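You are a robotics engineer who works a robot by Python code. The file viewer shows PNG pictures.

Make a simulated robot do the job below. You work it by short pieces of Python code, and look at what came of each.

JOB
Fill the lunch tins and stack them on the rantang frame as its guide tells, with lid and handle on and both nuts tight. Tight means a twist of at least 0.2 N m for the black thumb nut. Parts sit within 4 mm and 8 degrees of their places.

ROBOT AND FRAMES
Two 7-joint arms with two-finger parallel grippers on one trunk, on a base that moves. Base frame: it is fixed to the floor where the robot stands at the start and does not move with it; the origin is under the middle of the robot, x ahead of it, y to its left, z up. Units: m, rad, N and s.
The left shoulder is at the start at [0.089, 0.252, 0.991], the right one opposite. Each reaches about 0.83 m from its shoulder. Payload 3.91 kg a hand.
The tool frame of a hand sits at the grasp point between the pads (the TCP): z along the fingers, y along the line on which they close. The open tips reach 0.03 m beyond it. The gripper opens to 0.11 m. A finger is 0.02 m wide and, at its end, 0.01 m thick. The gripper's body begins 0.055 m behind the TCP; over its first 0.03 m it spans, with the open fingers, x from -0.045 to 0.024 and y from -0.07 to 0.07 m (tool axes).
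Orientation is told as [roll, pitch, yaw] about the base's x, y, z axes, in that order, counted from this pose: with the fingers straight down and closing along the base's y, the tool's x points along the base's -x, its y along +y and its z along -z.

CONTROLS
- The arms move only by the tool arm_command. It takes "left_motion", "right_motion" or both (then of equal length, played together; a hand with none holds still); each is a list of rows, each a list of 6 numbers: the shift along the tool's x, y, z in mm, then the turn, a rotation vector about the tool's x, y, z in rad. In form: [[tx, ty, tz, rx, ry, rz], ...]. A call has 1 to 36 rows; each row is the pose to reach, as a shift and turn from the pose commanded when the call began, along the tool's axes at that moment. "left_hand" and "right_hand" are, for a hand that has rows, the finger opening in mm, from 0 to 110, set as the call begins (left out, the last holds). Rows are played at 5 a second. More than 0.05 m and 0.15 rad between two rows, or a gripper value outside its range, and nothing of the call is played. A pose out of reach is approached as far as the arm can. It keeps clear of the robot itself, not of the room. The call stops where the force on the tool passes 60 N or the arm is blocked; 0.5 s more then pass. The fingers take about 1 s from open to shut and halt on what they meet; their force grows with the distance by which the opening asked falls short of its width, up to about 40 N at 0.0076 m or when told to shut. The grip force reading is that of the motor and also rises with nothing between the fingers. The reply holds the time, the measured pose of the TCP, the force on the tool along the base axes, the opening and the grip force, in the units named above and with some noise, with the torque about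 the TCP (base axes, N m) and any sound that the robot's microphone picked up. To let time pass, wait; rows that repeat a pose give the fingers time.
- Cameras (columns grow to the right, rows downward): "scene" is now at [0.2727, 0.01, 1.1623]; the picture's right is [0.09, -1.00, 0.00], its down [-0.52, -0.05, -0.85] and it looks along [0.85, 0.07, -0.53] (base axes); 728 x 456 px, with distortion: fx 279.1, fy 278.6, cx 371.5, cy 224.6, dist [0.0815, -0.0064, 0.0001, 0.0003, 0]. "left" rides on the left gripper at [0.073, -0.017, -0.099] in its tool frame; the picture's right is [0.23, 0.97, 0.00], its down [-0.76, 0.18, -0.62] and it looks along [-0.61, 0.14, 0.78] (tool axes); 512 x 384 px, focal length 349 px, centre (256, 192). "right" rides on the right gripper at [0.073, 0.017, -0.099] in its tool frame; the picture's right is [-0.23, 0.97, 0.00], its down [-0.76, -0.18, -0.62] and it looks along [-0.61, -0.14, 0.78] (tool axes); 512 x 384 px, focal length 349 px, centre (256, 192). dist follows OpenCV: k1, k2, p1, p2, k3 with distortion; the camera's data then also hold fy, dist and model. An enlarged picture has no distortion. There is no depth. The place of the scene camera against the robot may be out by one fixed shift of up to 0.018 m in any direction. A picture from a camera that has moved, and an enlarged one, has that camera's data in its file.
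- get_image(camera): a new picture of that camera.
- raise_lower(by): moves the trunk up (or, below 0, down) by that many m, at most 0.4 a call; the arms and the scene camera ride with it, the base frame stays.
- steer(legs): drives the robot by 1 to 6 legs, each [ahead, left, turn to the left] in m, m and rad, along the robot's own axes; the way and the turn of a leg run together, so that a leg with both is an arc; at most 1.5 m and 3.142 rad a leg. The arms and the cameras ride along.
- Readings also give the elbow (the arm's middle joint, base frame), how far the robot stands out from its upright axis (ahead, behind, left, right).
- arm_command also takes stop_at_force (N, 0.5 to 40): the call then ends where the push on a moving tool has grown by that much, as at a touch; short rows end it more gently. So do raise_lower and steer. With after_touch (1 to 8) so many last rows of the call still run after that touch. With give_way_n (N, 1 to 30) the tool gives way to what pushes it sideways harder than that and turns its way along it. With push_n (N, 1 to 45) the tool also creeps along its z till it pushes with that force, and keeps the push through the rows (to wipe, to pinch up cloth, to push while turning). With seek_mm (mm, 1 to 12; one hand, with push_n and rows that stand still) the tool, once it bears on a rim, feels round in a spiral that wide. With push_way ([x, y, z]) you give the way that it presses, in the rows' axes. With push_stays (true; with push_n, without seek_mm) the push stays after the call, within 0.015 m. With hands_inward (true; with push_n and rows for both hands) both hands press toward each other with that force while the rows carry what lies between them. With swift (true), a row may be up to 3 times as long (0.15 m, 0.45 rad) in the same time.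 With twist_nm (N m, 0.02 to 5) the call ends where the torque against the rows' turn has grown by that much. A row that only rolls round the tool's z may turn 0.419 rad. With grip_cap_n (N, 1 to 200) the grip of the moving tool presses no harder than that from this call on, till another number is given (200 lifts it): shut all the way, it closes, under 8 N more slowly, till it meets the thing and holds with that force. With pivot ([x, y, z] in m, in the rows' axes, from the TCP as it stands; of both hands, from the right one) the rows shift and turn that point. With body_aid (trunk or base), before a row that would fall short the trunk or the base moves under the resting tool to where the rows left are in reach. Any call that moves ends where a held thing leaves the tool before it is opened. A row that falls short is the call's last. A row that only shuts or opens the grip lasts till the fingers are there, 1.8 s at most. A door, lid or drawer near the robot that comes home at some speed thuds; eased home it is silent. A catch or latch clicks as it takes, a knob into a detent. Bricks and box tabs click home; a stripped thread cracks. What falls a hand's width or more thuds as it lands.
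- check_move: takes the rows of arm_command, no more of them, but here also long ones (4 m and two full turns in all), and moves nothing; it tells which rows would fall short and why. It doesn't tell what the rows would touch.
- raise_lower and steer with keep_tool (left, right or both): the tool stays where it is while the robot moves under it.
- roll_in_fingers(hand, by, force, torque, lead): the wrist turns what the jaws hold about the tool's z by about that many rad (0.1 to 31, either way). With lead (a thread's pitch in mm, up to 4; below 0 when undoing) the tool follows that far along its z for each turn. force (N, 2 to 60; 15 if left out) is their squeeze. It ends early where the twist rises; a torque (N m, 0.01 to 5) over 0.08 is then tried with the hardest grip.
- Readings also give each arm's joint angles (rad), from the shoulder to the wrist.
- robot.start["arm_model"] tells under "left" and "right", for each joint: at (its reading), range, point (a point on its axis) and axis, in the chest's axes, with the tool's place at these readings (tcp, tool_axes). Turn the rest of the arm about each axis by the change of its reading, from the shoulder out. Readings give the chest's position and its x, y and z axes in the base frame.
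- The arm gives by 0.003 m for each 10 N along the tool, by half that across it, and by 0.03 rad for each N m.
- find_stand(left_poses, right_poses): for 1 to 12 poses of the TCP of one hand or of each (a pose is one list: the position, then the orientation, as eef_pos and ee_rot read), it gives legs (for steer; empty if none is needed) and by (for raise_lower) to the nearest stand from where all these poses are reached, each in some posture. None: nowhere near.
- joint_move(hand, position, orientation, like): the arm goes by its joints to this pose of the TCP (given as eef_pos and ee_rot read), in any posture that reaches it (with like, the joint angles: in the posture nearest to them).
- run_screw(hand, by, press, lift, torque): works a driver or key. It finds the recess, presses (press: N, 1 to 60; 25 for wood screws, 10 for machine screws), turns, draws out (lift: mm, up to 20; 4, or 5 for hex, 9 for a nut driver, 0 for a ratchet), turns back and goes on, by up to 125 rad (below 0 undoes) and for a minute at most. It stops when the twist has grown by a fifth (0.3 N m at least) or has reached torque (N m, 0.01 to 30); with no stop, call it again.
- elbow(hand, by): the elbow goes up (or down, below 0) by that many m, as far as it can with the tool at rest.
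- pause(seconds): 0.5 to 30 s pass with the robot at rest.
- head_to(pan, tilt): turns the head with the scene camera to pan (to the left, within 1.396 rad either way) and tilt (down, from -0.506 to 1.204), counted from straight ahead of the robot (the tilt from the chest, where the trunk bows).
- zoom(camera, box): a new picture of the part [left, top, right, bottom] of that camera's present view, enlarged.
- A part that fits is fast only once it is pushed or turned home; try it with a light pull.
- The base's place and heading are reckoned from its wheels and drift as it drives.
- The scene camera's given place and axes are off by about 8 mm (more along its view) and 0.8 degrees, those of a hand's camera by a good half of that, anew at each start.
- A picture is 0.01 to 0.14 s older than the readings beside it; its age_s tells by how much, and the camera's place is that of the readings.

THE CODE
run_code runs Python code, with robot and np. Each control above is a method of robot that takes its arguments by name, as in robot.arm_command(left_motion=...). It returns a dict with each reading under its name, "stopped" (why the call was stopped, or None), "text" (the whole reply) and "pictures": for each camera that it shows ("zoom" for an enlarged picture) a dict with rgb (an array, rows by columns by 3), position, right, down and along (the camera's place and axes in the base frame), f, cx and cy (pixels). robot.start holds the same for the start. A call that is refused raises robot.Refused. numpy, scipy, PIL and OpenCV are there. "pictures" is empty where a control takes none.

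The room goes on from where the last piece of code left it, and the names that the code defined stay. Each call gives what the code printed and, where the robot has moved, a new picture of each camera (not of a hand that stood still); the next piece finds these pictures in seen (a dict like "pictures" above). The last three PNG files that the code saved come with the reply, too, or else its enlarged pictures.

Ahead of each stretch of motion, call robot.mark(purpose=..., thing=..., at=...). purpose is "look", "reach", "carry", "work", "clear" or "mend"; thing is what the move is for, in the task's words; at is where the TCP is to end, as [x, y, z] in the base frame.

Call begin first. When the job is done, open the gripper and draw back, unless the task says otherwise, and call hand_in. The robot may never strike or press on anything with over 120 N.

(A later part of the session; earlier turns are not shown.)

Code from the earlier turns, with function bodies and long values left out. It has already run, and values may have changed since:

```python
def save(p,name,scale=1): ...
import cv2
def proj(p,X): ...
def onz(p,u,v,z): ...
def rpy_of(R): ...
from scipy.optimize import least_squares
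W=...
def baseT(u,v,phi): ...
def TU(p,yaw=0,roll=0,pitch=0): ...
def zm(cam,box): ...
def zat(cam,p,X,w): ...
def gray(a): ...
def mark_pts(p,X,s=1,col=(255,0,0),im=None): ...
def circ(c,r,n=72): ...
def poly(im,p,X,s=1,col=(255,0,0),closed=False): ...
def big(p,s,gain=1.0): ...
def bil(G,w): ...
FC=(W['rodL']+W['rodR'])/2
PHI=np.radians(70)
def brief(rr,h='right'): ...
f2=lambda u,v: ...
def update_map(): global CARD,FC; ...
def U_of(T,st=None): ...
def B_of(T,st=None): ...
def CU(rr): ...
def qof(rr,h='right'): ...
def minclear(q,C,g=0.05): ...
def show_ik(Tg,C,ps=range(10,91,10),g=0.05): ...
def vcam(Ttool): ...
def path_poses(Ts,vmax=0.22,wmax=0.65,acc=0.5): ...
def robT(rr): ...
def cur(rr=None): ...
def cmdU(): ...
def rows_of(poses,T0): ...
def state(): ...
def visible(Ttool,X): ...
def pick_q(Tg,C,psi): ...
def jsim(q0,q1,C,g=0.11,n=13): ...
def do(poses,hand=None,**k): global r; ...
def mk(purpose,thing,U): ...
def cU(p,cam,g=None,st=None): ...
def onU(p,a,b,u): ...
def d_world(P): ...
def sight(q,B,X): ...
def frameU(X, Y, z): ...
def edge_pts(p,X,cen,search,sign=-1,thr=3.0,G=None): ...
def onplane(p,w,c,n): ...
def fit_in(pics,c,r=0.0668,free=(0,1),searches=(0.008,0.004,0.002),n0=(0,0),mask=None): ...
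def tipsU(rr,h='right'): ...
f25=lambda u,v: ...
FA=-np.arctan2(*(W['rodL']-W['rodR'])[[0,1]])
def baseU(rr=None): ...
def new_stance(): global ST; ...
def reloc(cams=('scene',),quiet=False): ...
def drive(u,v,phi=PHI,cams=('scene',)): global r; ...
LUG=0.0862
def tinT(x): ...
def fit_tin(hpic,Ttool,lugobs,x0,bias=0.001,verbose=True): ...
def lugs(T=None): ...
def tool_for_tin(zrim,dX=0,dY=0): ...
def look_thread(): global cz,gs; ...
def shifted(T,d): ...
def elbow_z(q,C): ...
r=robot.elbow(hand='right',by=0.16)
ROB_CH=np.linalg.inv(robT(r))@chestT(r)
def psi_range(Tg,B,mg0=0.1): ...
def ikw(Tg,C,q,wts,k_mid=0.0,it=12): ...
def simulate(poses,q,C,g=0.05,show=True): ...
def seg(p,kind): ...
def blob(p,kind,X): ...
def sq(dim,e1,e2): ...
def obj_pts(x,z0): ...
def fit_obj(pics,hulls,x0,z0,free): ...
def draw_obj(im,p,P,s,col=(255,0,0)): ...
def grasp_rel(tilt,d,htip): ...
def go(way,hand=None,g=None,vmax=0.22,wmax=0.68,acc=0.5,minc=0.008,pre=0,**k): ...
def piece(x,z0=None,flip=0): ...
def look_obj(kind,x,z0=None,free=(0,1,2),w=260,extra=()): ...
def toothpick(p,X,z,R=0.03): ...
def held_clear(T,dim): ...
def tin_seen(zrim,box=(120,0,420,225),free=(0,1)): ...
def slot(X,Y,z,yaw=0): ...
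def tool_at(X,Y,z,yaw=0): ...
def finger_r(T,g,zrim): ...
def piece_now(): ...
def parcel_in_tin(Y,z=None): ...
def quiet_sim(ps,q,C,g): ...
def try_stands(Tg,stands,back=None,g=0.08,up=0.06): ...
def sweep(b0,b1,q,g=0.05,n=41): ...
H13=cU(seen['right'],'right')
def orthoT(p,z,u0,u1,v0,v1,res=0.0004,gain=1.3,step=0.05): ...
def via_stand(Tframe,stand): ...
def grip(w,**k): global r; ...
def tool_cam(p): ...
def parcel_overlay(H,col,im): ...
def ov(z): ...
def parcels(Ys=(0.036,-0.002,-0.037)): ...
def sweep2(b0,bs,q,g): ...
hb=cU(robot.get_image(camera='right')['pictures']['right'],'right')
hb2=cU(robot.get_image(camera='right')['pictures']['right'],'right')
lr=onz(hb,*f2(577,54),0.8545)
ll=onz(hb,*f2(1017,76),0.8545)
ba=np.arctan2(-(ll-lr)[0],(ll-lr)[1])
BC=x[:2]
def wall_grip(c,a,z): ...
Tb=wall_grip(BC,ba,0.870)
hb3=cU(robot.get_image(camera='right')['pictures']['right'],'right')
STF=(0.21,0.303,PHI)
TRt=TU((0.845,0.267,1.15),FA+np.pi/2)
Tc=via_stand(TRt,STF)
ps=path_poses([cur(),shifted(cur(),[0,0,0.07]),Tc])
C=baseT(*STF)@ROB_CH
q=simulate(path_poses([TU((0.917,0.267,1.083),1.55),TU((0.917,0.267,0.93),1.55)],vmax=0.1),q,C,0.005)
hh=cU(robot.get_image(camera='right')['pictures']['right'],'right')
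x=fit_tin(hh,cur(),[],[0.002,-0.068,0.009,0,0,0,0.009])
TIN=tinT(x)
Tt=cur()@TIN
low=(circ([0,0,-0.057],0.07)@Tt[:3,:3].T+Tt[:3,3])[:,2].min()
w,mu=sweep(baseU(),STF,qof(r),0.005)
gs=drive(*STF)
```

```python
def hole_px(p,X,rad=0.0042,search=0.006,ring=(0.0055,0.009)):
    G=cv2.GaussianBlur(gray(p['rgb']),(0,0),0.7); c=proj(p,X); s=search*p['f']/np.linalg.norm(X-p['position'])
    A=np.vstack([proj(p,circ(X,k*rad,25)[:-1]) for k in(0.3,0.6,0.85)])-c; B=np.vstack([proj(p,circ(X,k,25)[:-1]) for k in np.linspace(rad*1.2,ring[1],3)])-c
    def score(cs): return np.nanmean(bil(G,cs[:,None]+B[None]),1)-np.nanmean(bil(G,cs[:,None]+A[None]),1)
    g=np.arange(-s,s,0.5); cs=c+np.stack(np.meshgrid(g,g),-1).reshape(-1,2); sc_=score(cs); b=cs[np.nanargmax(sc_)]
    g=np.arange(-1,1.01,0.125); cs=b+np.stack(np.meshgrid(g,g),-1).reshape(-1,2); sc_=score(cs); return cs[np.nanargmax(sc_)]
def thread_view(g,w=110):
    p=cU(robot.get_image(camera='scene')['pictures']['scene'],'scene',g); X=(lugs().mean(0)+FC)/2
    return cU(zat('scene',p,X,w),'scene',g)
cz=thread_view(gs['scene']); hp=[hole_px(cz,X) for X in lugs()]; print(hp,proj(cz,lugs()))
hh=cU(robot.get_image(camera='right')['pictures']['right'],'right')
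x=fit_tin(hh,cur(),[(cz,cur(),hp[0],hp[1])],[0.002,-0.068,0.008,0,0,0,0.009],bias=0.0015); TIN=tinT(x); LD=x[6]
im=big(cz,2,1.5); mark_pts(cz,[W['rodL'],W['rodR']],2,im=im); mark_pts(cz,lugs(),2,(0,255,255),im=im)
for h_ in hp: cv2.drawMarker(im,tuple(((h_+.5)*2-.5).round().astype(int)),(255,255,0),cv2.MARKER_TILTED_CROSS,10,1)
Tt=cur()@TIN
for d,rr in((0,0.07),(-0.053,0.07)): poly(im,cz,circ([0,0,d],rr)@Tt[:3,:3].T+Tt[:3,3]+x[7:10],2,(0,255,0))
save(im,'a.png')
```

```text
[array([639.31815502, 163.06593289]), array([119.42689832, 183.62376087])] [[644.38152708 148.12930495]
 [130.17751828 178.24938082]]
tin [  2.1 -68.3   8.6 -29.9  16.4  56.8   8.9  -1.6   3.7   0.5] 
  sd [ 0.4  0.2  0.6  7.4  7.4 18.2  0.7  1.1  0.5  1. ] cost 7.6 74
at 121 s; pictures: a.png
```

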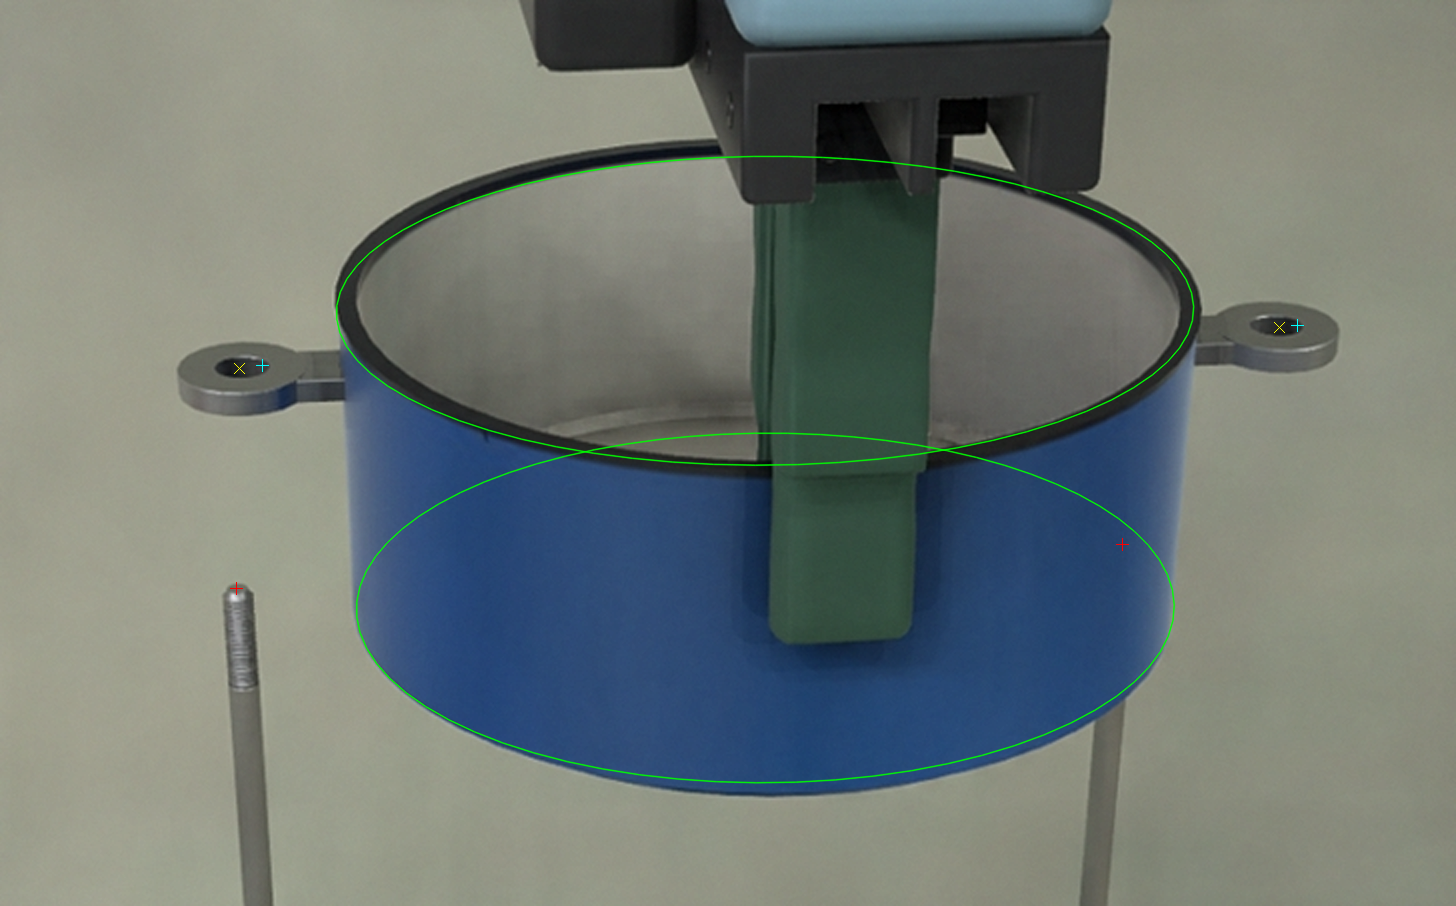

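```python
def arc(Tt,rad,d,a0,a1,n=40):
    t=np.radians(np.linspace(a0,a1,n)); return np.c_[rad*np.cos(t),rad*np.sin(t),np.full(n,d)]@Tt[:3,:3].T+Tt[:3,3]
def curve_edges(p,X,search,sign=0,thr=1.5,chan=None):
    a=np.asarray(p['rgb']).astype(np.float32); a=cv2.GaussianBlur(a,(0,0),1.0)
    w=proj(p,X); t=np.gradient(w,axis=0); n=np.c_[t[:,1],-t[:,0]]; n/=np.linalg.norm(n,axis=1)[:,None]
    s=np.arange(-search,search+.01,.25); pts=w[:,None]+s[None,:,None]*n[:,None]; H,Wd=a.shape[:2]; out=[]
    v=np.stack([bil(np.ascontiguousarray(a[...,k]),pts) for k in range(3)],-1)
    for i in range(len(w)):
        if pts[i].min()<1 or pts[i,:,0].max()>Wd-2 or pts[i,:,1].max()>H-2: continue
        g=np.linalg.norm(np.gradient(v[i],axis=0),axis=1)*4*np.exp(-0.5*(s/search)**2); j=np.argmax(g)
        if 2<j<len(s)-3 and g[j]>thr: out.append((i,w[i]+s[j]*n[i],n[i]))
    return out
SARCS=[(0.07,0,15,60),(0.07,0,105,165),(0.0668,0,200,262),(0.0668,0,300,340),(0.07,-0.053,205,320)]
def fit_tin2(hp_,sp,T,holes,x0,bias=0.002):
    x=np.r_[x0[:7],x0[7:10] if len(x0)>7 else np.zeros(3)]
    for se in(0.003,0.0015,0.0008):
        Tt=T@tinT(x); Ts=shifted(Tt,x[7:10]); E=[]
        for a in SARCS: E.append((sp,1,a,curve_edges(sp,arc(Ts,*a),max(2,se*sp['f']/0.65))))
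        for a in[(0.0668,0,-75,10),(0.07,0,-75,0),(0.0668,0,140,185),(0.07,0,140,185)]: E.append((hp_,0,a,curve_edges(hp_,arc(Tt,*a),max(1.5,min(se,0.0014)*hp_['f']/0.14))))
        def f(y):
            Tt=T@tinT(y); Ts=shifted(Tt,y[7:10]); o=[[(y[6]-0.009)/0.0007,(abs(y[1])-0.068)/0.0006],y[3:5]/0.04,y[7:10]/bias]
            for p,k,a,ed in E:
                if not ed: continue
                w=proj(p,arc(Ts if k else Tt,*a)); e=np.array([(w[i]-q)@n for i,q,n in ed])/(0.8 if k else 0.6); o.append(e/np.sqrt(1+e**2/4)*np.sqrt(4/len(ed)))
            L=np.array([(Ts@[s*LUG,0,-y[6],1])[:3] for s in(1,-1)]); o.append((proj(sp,L)-np.array(holes)).ravel()/0.7)
            return np.concatenate(o)
        s=least_squares(f,x,x_scale=0.001); x=s.x
    sd=np.sqrt(np.diag(np.linalg.inv(s.jac.T@s.jac))); print('tin',(x*1000).round(1),'\n  sd',(sd*1000).round(1),'cost',round(s.cost,1),[len(e[3]) for e in E]); return x
def show_tin(cz,hh,x,hp):
    im=big(cz,2,1.5); Tt=cur()@tinT(x); Ts=shifted(Tt,x[7:10]); mark_pts(cz,[W['rodL'],W['rodR']],2,im=im); mark_pts(cz,[(Ts@[s*LUG,0,-x[6],1])[:3] for s in(1,-1)],2,(0,255,255),im=im)
    for a in SARCS: poly(im,cz,arc(Ts,*a),2,(0,255,0))
    save(im,'a.png'); im=big(hh,2,1.3)
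    for rr in(0.0668,0.07): poly(im,hh,arc(Tt,rr,0,0,360,120),2)
    save(im,'b.png')
x=fit_tin2(hh,cz,cur(),hp,[0.002,-0.068,0.008,0,0.01,0.02,0.009,0,0.003,0]); TIN=tinT(x); LD=x[6]; XT=x; show_tin(cz,hh,x,hp)
```

```text
tin [  1.6 -69.    9.   -1.2   1.1  18.2  10.1  -5.7   3.2   3.5] 
  sd [0.2 0.2 0.3 2.  1.6 5.5 0.2 0.8 0.3 0.4] cost 17.9 [29, 40, 40, 40, 3, 31, 36, 7, 1]
at 121 s; pictures: a.png, b.png
```

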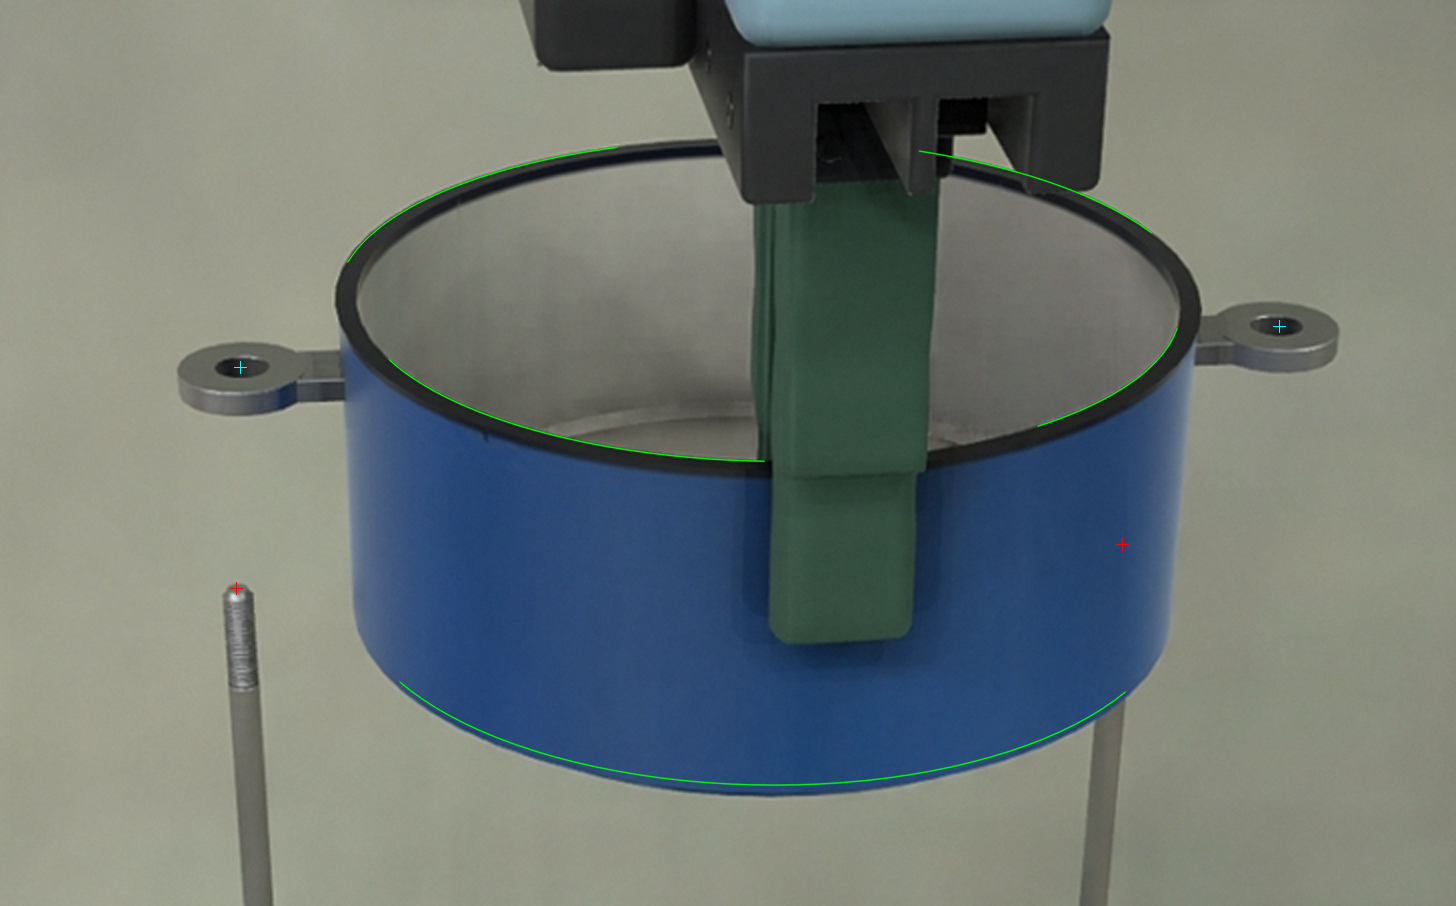

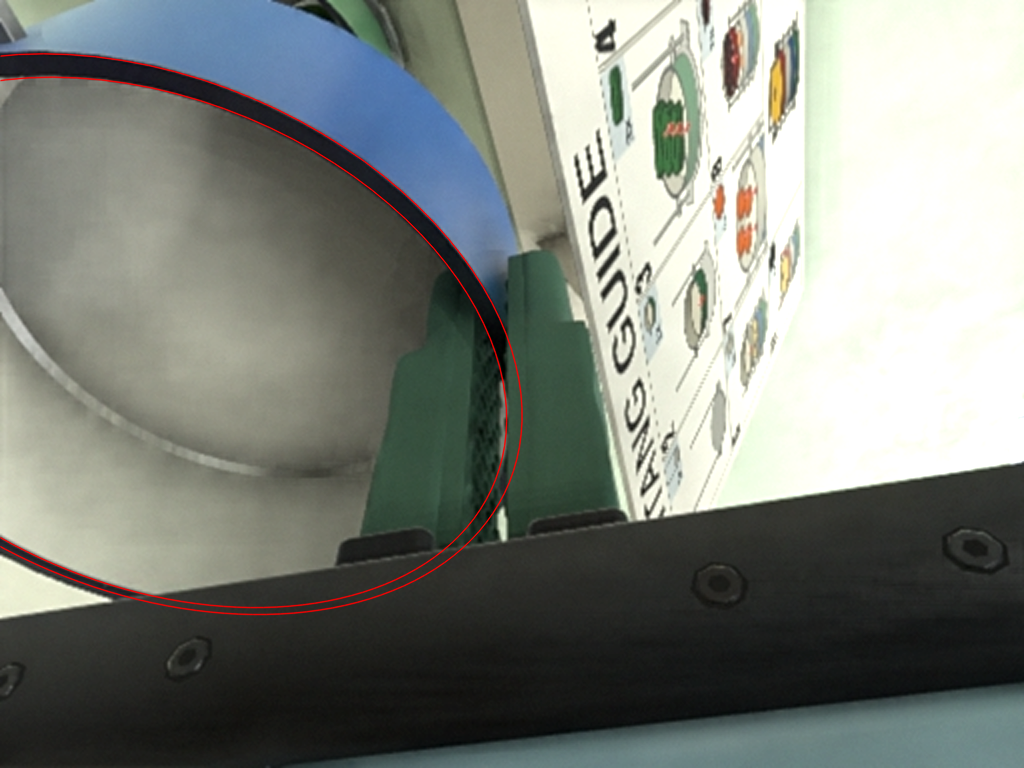

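```python
x=XT.copy(); x[1]=-0.0684; TIN=tinT(x); LD=0.0095
Tg=tool_for_tin(1.0567+0.005+0.004+LD,dX=0.003); print(Tg[:3,3],rpy_of(Tg[:3,:3]))
go([shifted(Tg,[-0.03,0,1.14-Tg[2,3]]),shifted(Tg,[-0.004,0,0.028]),Tg],vmax=0.11,acc=0.22)
def tip_px(p,X):
    """top of a rod: centre of its shaft just under the tip, and the row of its top edge"""
    G=cv2.GaussianBlur(gray(p['rgb']),(0,0),0.8); return proj(p,X)
def look_thread():
    global cz,gs,hp
    gs=reloc(); cz=thread_view(gs['scene'],100); L=lugs(); hp=[hole_px(cz,X+[0,0.003,0]) for X in L]
    im=big(cz,2,1.5); mark_pts(cz,[W['rodL'],W['rodR']],2,im=im)
    for h_,X,k in zip(hp,L,('rodR','rodL')):
        cv2.drawMarker(im,tuple(((h_+.5)*2-.5).round().astype(int)),(255,255,0),cv2.MARKER_TILTED_CROSS,10,1); poly(im,cz,[W[k],W[k]+[0,0,0.02]],2,(0,255,255))
        print(k,'hole - rod, at model height:',((onz(cz,*h_,X[2])-W[k])*1000).round(1),'| at rod depth:',((onU(cz,*h_,W[k][0])-W[k])*1000).round(1),'| model',((X-W[k])*1000).round(1))
    print('spacing px holes %.1f model %.1f'%(np.linalg.norm(hp[0]-hp[1]),np.linalg.norm(np.diff(proj(cz,[[*W[k][:2],L[0,2]] for k in('rodR','rodL')]),axis=0))))
    save(im,'a.png')
look_thread()
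```

```text
[0.91712619 0.26367385 1.08416264] [-1.17788781e-03 -1.08072139e-03  1.56347812e+00]
 plan 8 rows, worst ('shelf', 0.012, 'wrist') psi 72 
t 123.4 stopped None | tcp [0.7945, 0.5273, 1.0832] [-0.004, -0.004, 1.87] F [0.8, -0.5, -1.0] Tq [-0.08, 0.09, -0.04] grip 0.0045 39.8 q [1.173, 2.175, -1.054, 1.733, 1.948, -1.375, -0.709] base [0.1085, 0.3445, 1.53]
   > right joints allow a turn about the tool's z of: [4.189, -2.269]
  U tcp [0.9167 0.2641 1.0832] rpy [-0.004 -0.004  1.561] psi 68 clear ('shelf', 0.044, 'fore')
scene S113 card matches 44
rms 0.38 n 87 bad []
('st', 10) [-1.6  3.1 -9. ] +- [0.8 0.8 1.1]
  base [0.2075 0.2986 1.221 ]
rodR hole - rod, at model height: [ 1.1 -2.3  8. ] | at rod depth: [ 0.  -2.   8.5] | model [-0.7 -2.6  8. ]
rodL hole - rod, at model height: [ 1.4 -0.9  8.6] | at rod depth: [ 0.  -0.8  9.3] | model [-0.3 -2.7  8.6]
spacing px holes 491.4 model 488.1
at 123 s; pictures: scene, right, a.png
```

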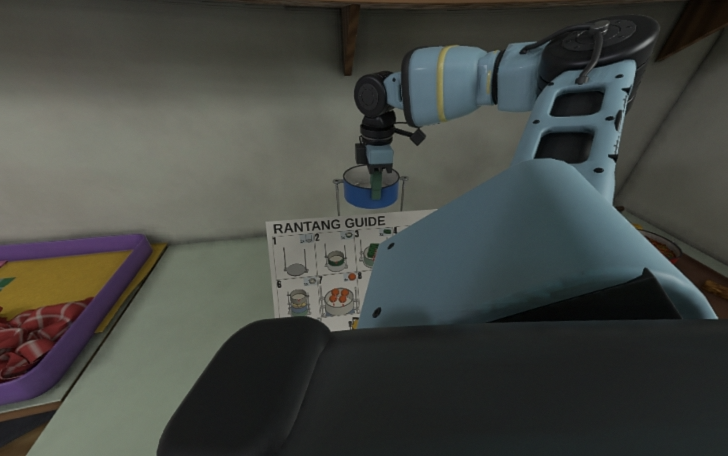

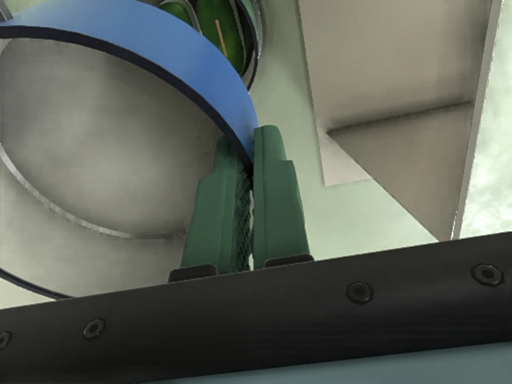

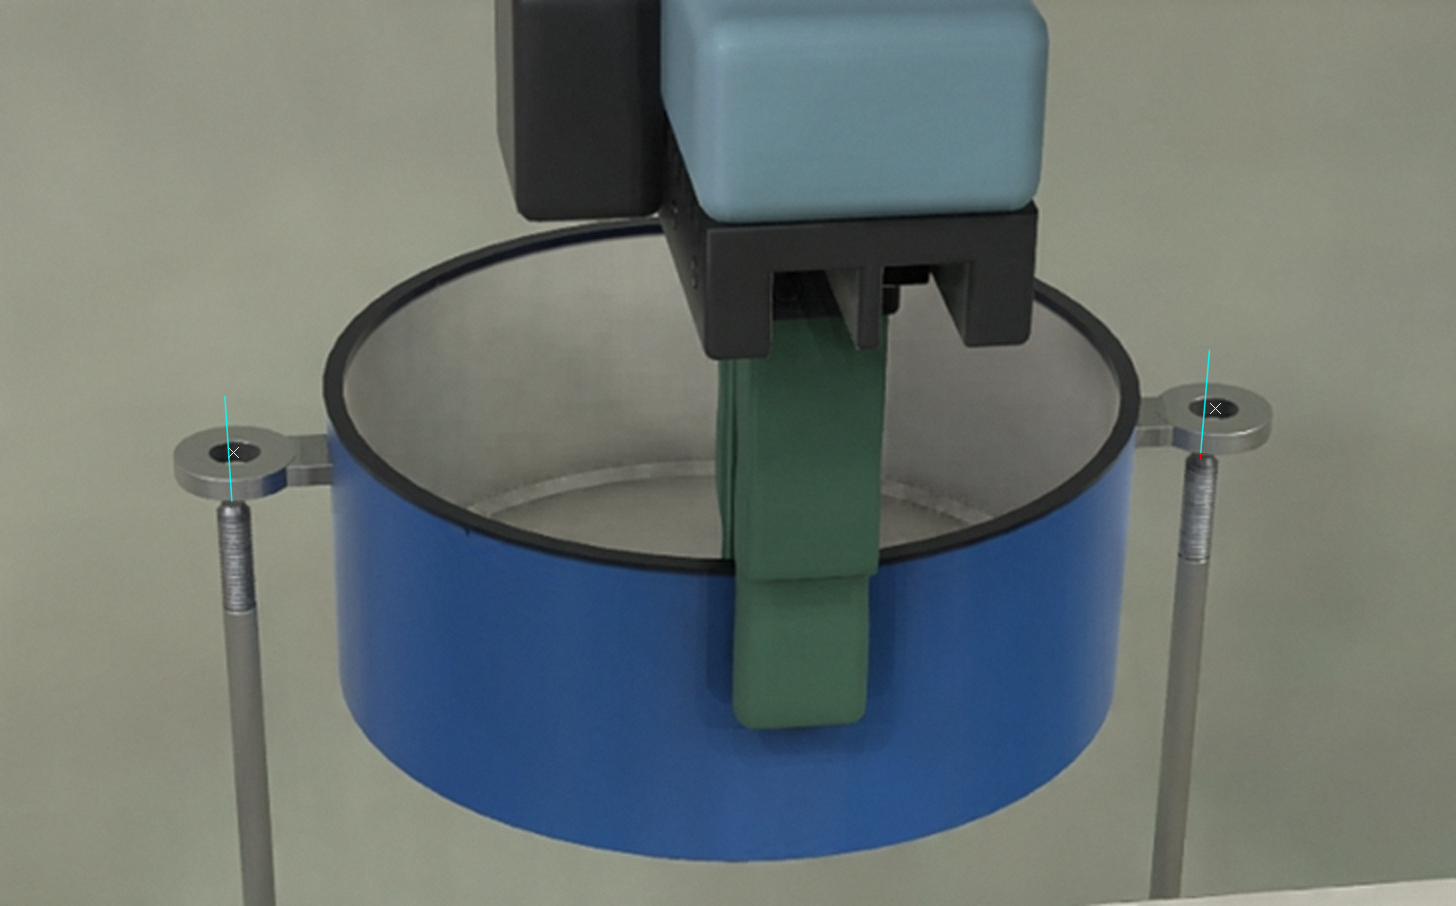

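```python
T=cur(); ps=[shifted(T,[0,0.0014,dz]) for dz in(-0.001,-0.004,-0.008,-0.013,-0.018,-0.023)]
do(ps,stop_at_force=3)
cz=thread_view(None,100); save(big(cz,2,1.5),'a.png')
```

```text
t 125.0 stopped None | tcp [0.7948, 0.5278, 1.06] [-0.004, -0.004, 1.87] F [0.3, -0.7, -1.8] Tq [0.01, 0.08, -0.05] grip 0.0045 39.8 q [1.175, 2.155, -1.107, 1.747, 1.929, -1.321, -0.696] base [0.1085, 0.3445, 1.53]
   > right joints allow a turn about the tool's z of: [4.189, -2.269]
  U tcp [0.9171 0.2645 1.06  ] rpy [-0.004 -0.004  1.561] psi 66 clear ('guide', 0.06, 'hand')
at 125 s; pictures: scene, right, a.png
```

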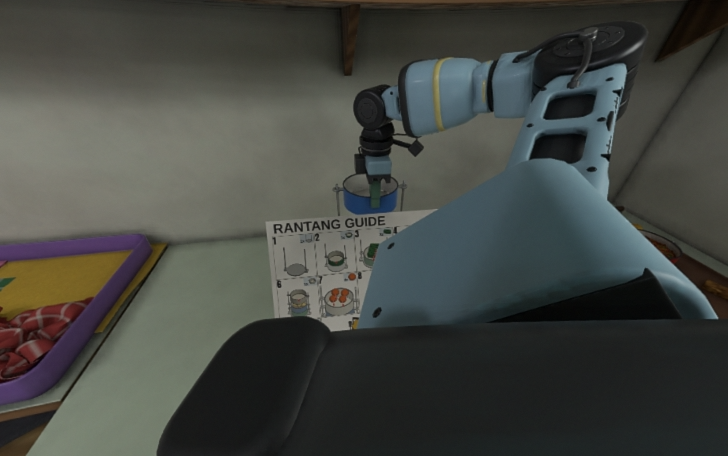

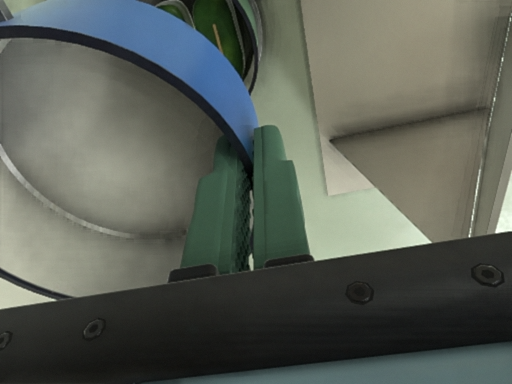

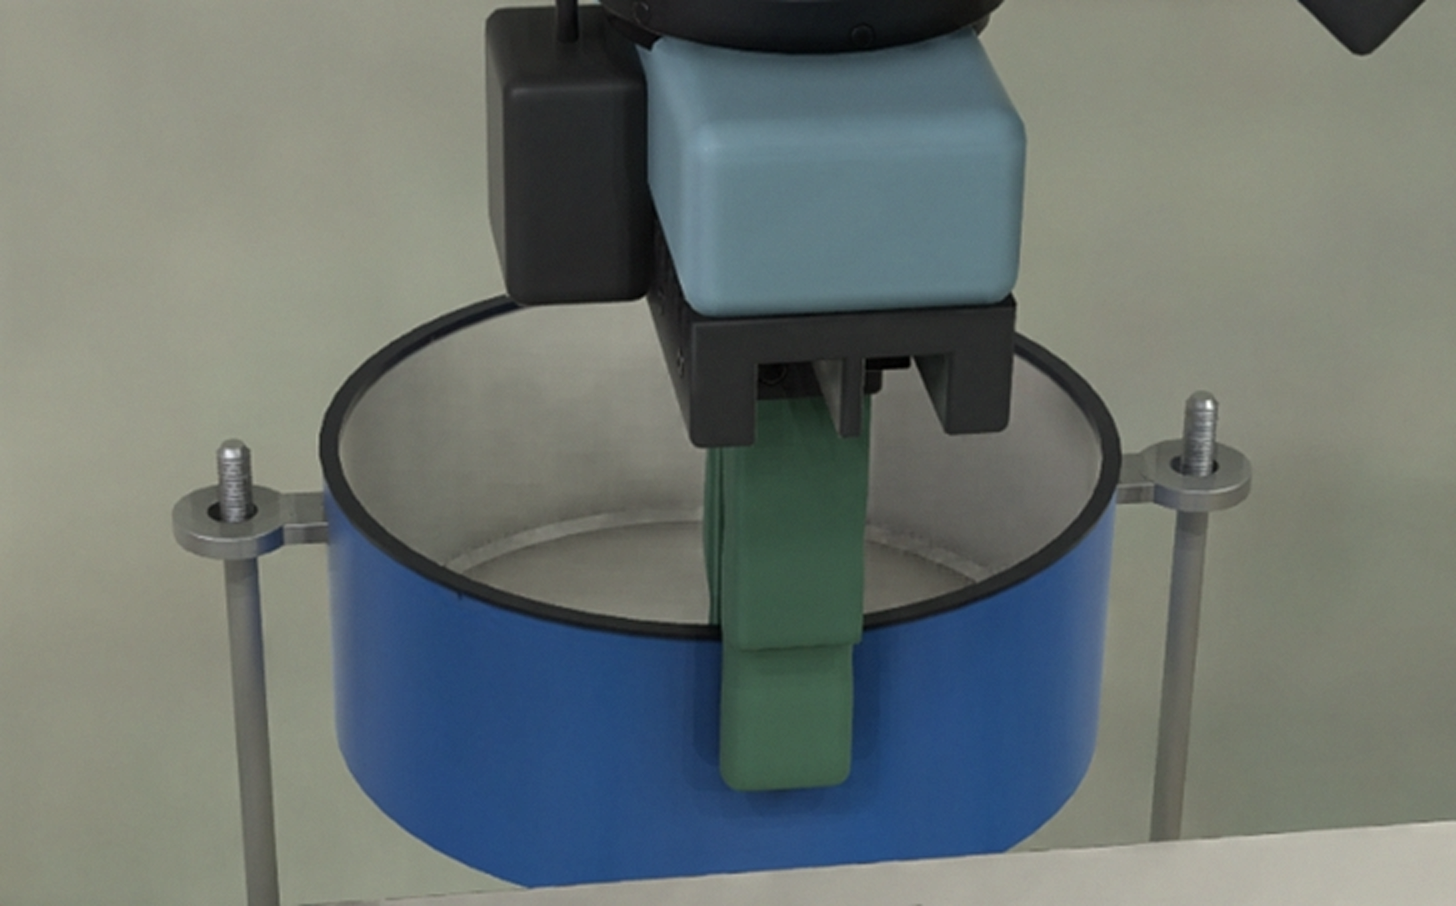

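```python
import inspect
print(CU(r))
print(baseU())
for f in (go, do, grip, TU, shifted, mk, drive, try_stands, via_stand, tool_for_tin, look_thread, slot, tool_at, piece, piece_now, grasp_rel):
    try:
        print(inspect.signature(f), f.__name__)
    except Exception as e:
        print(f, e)
```

```text
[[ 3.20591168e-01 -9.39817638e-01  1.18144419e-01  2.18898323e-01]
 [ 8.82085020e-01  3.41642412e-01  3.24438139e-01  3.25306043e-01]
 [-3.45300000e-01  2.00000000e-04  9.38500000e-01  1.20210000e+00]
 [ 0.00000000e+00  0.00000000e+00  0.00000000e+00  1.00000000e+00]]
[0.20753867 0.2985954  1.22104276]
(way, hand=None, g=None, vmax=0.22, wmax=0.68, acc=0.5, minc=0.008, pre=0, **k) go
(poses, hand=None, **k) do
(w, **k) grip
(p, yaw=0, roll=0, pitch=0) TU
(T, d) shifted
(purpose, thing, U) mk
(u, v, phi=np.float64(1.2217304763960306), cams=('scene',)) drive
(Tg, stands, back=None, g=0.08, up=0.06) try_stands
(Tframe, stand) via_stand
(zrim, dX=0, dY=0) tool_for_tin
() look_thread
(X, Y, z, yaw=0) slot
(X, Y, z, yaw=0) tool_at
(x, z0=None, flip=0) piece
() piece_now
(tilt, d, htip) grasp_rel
at 125 s; pictures: none, as the robot has not moved
```

```python
np.set_printoptions(precision=4,suppress=True)
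print(cur())
ok=True
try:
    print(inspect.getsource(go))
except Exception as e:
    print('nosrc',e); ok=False
import types
names=[k for k,v in globals().items() if isinstance(v,types.FunctionType)]
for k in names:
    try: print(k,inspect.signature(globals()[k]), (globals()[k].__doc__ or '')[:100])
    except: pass
```

```text
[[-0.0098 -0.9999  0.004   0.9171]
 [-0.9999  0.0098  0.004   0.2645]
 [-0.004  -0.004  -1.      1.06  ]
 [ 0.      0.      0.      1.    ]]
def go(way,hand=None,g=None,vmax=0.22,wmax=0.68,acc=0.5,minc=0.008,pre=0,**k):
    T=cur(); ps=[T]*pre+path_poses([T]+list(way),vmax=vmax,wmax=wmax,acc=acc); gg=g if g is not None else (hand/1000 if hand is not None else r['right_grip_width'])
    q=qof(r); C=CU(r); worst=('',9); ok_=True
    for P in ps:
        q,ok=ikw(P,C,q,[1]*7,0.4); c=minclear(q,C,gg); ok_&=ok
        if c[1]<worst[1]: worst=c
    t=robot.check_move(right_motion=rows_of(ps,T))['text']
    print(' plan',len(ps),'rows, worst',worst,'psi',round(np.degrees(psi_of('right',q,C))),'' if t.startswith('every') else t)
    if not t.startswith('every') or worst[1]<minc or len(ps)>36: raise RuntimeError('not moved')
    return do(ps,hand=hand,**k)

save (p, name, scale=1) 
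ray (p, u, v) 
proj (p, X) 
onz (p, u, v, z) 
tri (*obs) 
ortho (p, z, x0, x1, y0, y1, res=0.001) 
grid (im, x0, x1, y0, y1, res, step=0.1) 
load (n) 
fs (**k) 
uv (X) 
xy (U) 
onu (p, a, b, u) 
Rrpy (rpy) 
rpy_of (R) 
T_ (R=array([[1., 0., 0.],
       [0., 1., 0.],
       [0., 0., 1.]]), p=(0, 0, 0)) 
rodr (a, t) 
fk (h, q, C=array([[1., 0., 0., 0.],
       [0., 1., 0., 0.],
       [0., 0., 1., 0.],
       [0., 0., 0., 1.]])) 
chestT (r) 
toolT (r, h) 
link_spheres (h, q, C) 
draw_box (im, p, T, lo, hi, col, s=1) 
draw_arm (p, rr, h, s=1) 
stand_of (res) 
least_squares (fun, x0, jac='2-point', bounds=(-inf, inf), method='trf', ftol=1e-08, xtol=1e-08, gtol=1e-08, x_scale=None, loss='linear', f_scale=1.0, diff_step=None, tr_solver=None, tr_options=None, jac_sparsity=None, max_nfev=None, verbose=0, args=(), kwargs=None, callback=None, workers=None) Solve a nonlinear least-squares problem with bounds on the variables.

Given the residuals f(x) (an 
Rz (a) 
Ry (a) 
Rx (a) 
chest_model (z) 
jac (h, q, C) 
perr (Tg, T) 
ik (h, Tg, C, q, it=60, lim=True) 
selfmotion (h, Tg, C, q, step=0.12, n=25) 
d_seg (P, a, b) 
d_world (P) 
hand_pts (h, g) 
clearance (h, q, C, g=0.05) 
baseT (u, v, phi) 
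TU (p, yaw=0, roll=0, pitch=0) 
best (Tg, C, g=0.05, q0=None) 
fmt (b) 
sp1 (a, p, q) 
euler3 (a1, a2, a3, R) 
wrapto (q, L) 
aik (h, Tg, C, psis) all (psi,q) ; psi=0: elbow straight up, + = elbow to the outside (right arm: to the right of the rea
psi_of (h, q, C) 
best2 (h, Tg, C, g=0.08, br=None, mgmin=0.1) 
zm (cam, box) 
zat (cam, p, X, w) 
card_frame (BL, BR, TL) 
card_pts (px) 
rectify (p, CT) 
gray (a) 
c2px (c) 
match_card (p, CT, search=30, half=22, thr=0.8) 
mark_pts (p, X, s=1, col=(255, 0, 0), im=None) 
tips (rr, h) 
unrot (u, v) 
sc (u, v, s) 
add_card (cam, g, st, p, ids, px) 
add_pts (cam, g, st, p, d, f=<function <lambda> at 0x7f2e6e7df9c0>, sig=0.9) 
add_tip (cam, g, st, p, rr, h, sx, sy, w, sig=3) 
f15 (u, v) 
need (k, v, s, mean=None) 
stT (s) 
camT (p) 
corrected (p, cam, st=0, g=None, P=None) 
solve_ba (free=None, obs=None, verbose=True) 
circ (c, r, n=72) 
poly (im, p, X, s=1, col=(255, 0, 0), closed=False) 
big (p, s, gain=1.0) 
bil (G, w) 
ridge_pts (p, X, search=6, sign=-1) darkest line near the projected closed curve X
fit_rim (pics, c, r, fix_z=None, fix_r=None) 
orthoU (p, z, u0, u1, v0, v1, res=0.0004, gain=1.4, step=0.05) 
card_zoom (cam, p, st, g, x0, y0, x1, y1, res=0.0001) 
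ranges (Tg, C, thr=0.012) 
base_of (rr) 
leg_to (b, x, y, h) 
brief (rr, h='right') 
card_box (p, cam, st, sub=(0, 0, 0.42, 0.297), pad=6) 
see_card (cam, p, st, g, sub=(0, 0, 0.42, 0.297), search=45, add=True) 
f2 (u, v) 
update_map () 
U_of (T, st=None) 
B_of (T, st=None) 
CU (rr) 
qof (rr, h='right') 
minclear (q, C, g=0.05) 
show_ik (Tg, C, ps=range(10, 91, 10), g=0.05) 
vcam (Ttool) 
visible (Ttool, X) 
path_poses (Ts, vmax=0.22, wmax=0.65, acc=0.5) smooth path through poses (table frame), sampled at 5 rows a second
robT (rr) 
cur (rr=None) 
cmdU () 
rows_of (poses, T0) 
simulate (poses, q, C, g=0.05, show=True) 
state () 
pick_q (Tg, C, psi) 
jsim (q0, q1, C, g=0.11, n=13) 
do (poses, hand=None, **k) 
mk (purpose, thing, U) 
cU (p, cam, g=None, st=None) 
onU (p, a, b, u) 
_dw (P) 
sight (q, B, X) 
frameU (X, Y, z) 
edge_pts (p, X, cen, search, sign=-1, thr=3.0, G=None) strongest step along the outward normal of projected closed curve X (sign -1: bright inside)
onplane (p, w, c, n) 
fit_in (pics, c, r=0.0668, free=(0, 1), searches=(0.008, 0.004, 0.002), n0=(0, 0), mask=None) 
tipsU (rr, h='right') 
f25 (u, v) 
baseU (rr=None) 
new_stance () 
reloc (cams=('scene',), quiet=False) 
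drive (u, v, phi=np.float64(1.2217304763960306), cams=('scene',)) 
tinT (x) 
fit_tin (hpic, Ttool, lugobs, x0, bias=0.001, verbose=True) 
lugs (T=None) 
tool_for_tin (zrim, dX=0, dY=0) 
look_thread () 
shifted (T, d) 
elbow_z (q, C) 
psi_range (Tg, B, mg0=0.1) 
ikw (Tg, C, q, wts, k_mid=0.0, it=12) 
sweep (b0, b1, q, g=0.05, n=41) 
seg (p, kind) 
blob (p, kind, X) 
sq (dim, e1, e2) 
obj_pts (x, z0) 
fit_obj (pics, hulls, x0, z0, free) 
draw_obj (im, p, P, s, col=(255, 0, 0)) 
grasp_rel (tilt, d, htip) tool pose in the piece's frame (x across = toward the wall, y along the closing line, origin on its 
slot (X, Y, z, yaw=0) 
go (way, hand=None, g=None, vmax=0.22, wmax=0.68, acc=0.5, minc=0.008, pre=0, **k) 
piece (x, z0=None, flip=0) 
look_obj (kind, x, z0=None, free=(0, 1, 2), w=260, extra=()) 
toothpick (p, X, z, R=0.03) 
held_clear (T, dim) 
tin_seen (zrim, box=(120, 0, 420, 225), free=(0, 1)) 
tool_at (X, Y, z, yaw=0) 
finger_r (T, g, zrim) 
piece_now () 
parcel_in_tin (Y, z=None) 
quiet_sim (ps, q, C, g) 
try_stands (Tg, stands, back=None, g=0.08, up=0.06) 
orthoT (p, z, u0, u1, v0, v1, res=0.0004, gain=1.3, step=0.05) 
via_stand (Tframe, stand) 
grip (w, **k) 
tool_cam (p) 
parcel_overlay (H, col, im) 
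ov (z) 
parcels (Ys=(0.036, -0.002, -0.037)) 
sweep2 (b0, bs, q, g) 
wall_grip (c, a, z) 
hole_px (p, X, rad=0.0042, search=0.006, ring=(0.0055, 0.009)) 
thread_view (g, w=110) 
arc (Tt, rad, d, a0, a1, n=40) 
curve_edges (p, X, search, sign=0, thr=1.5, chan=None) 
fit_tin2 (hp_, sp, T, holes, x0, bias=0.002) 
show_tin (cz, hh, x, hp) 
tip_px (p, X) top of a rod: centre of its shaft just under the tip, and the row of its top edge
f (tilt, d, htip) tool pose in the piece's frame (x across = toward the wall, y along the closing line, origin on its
at 125 s; pictures: none, as the robot has not moved
```

```python
T0=cur(); print(r['right_force'])
Tg=TU((0.9171,0.2645,0.948),FA+np.pi/2+0.015)
print(rpy_of(T0[:3,:3]),rpy_of(Tg[:3,:3]))
mk('carry','blue tin',shifted(Tg,[0,0,-0.018]))
_=go([Tg],vmax=0.1,g=0.005)
```

```text
[0.3, -0.7, -1.8]
[-0.004 -0.004  1.561] [0.     0.     1.5603]
 plan 7 rows, worst ('guide', 0.028, 'hand') psi 59 
t 126.6 stopped None | tcp [0.7945, 0.5277, 0.9477] [-0.003, 0.009, 1.87] F [3.7, 0.6, -1.1] Tq [0.04, 0.04, 0.01] grip 0.0045 40.0 q [1.145, 2.035, -1.347, 1.749, 1.831, -1.047, -0.653] base [0.1085, 0.3445, 1.53]
   > right joints allow a turn about the tool's z of: [4.189, -2.269]
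  U tcp [0.9168 0.2645 0.9477] rpy [-0.003  0.009  1.561] psi 57 clear ('guide', 0.036, 'hand')
at 127 s; pictures: scene, right
```

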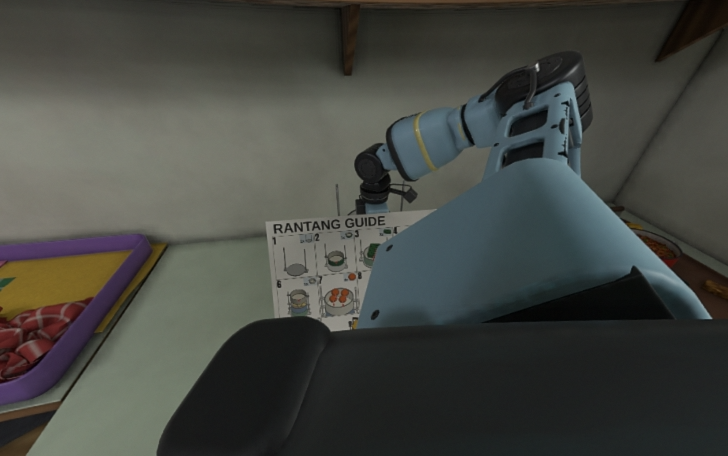

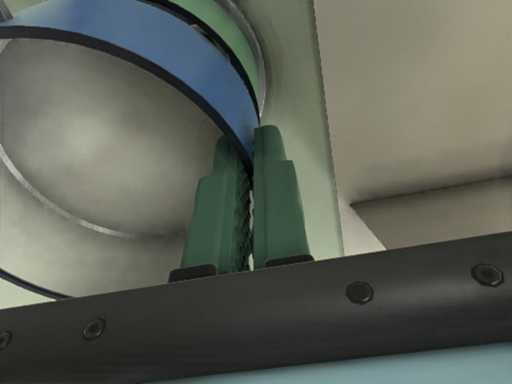

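```python
Tg=TU((0.9178,0.2645,0.925),FA+np.pi/2+0.015)
T0=cur()
ps=[TU((0.9178,0.2645,z),FA+np.pi/2+0.015) for z in np.linspace(0.9477,0.924,7)[1:]]
_=do(ps,stop_at_force=3)
```

```text
t 128.5 stopped stopped in row 6 (right hand): the force on the tool changed by as much as was asked; the commanded pose now lies on the row's line, as far along as the tool got | tcp [0.7961, 0.5281, 0.9302] [0.005, -0.002, 1.867] F [0.0, -0.8, -0.7] Tq [0.0, 0.01, 0.0] grip 0.0045 39.8 q [1.141, 2.004, -1.388, 1.724, 1.836, -1.002, -0.667] base [0.1085, 0.3445, 1.53]
   > right joints allow a turn about the tool's z of: [4.189, -2.269]
   > stopped in row 6 (right hand): the force on the tool changed by as much as was asked; the commanded pose now lies on the row's line, as far along as the tool got
  U tcp [0.9184 0.2644 0.9302] rpy [ 0.005 -0.002  1.558] psi 56 clear ('guide', 0.042, 'fore')
at 129 s; pictures: scene, right
```

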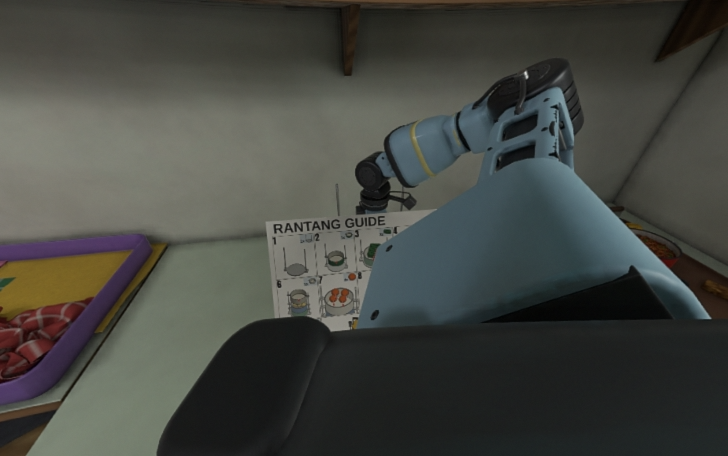

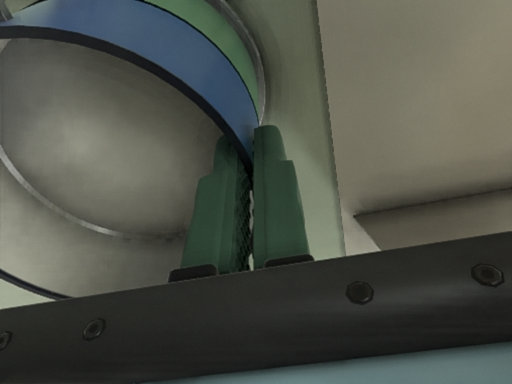

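```python
z=zm('right',(130,0,300,128)); save(big(z,2,1.5),'a.png'); print(z['rgb'].shape)
```

```text
(384, 512, 3)
at 129 s; pictures: a.png
```

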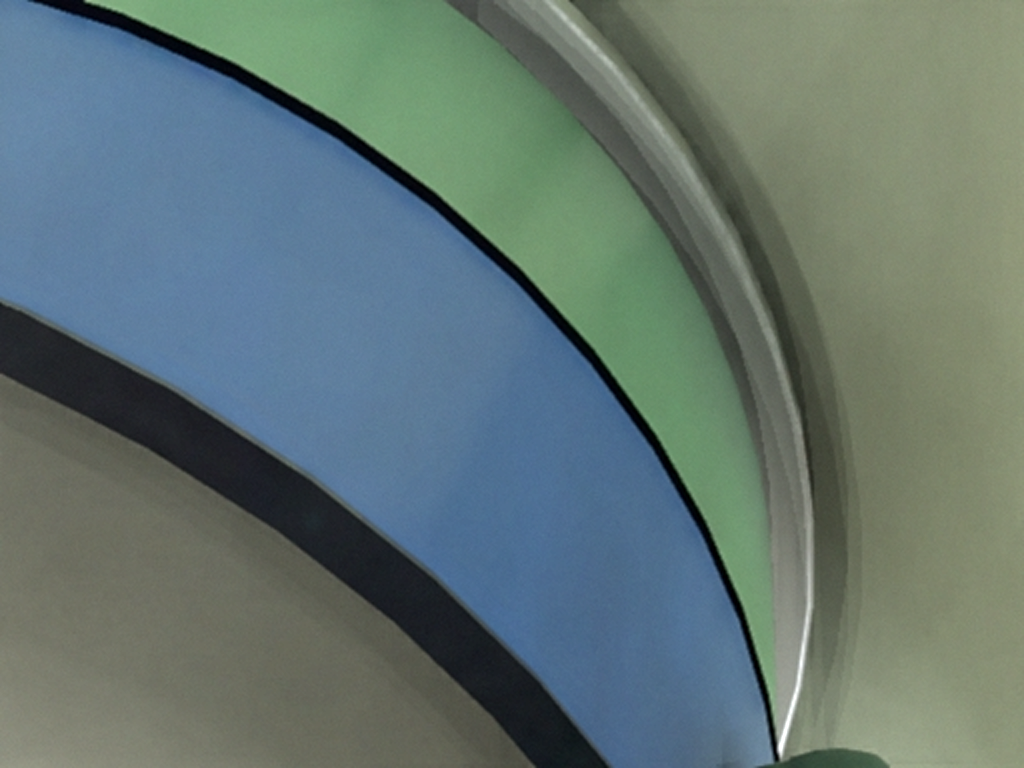

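```python
T0=cur(); Tt=TU((0.918,0.262,1.035),FA+np.pi/2)
mk('clear','blue tin',Tt)
_=go([shifted(T0,[0,0,0.04]),Tt],hand=24,pre=2,g=0.024)
for ψ in (60,):
    try_stands(TU((0.799,-0.353,0.839),np.radians(ψ)),[(-0.25,70),(-0.15,70),(-0.05,70),(-0.1,60),(0.0,60),(0.0,50),(0.08,50),(0.05,45),(0.15,40)],g=0.05)
```

```text
plan 7 rows, worst ('guide', 0.029, 'hand') psi 65 
t 130.5 stopped None | tcp [0.7948, 0.526, 1.0343] [0.003, -0.004, 1.858] F [-0.8, 0.6, 1.3] Tq [0.02, 0.01, -0.01] grip 0.0232 0.0 q [1.157, 2.143, -1.171, 1.756, 1.922, -1.243, -0.693] base [0.1085, 0.3445, 1.53]
   > right joints allow a turn about the tool's z of: [4.189, -2.269]
  U tcp [0.9165 0.2628 1.0343] rpy [ 0.003 -0.004  1.549] psi 63 clear ('guide', 0.039, 'hand')
-0.25 70 rows 9 psi 38 -> 65 True margin 0.17 0.17 clear 0.078 q4 2.08 from [ 0.92 -0.29]
-0.15 70 rows 10 psi 36 -> 59 True margin 0.01 0.03 clear 0.071 q4 1.96 from [ 0.92 -0.19]
-0.05 70 fails
-0.1 60 rows 9 psi 39 -> 64 True margin 0.17 0.17 clear 0.087 q4 1.92 from [ 0.9  -0.26]
0.0 60 rows 11 psi 41 -> 58 True margin 0.08 0.09 clear 0.080 q4 1.70 from [ 0.9  -0.16]
0.0 50 rows 8 psi 42 -> 65 True margin 0.29 0.29 clear 0.114 q4 1.74 from [ 0.87 -0.28]
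0.08 50 rows 10 psi 43 -> 63 True margin 0.25 0.25 clear 0.112 q4 1.53 from [ 0.87 -0.2 ]
0.05 45 rows 8 psi 43 -> 66 True margin 0.36 0.37 clear 0.128 q4 1.62 from [ 0.84 -0.28]
0.15 40 rows 8 psi 43 -> 66 True margin 0.42 0.42 clear 0.140 q4 1.32 from [ 0.81 -0.24]
at 131 s; pictures: scene, right
```

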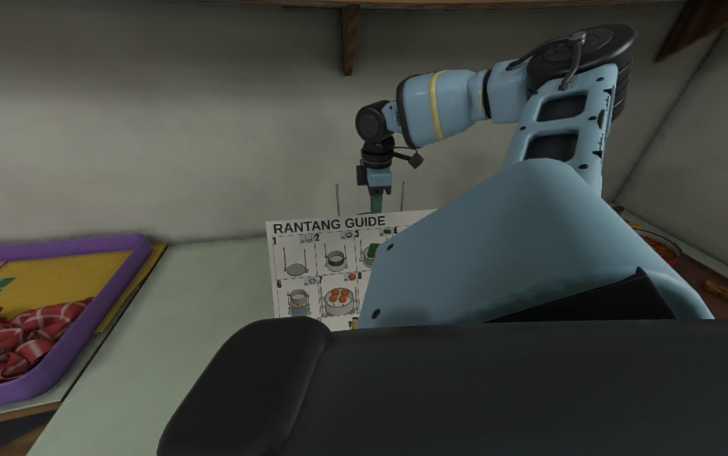

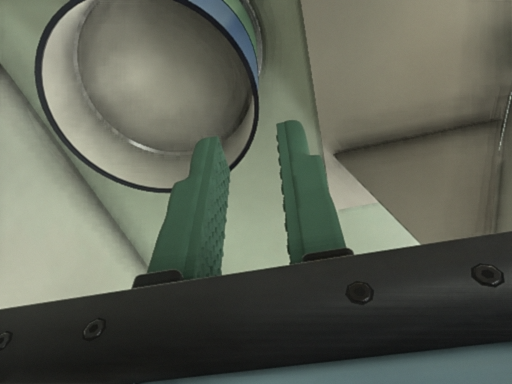

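```python
x=tin_seen(0.9212,box=(10,0,290,210),free=(0,1,2))
x=tin_seen(0.9212,box=(10,0,290,210),free=(0,1))
b0=baseU(); q=qof(r)
for st in [(0.212,0.0,np.radians(50)),(0.21,-0.03,np.radians(55)),(0.212,-0.08,np.radians(60))]:
    sweep(b0,st,q,0.024)
im=orthoT(cU(H13,'right') if False else H13,0.82,0.64,1.05,-0.65,-0.25) if isinstance(H13,dict) and 'rgb' in H13 else None
if im is not None: save(im,'b.png')
else: print(type(H13))
```

```text
fit [0.9846 0.2618 0.9191 0.0668 0.     0.    ] med 0.14 n [140]
   vs map mm [-1.  -2.8]
   fit [0.983  0.2607 0.9212 0.0668 0.     0.    ] med 0.11 n [83]
   vs map mm [-2.6 -3.9]
 sweep worst ('rodR', 0.028, 'hand') [0.919 0.168 1.031] max base u 0.223 tool end [ 0.864 -0.274  1.031]
 sweep worst ('rodR', 0.029, 'hand') [0.919 0.174 1.031] max base u 0.22 tool end [ 0.884 -0.247  1.031]
 sweep worst ('rodR', 0.029, 'hand') [0.919 0.163 1.031] max base u 0.218 tool end [ 0.902 -0.237  1.031]
at 131 s; pictures: a.png, b.png
```

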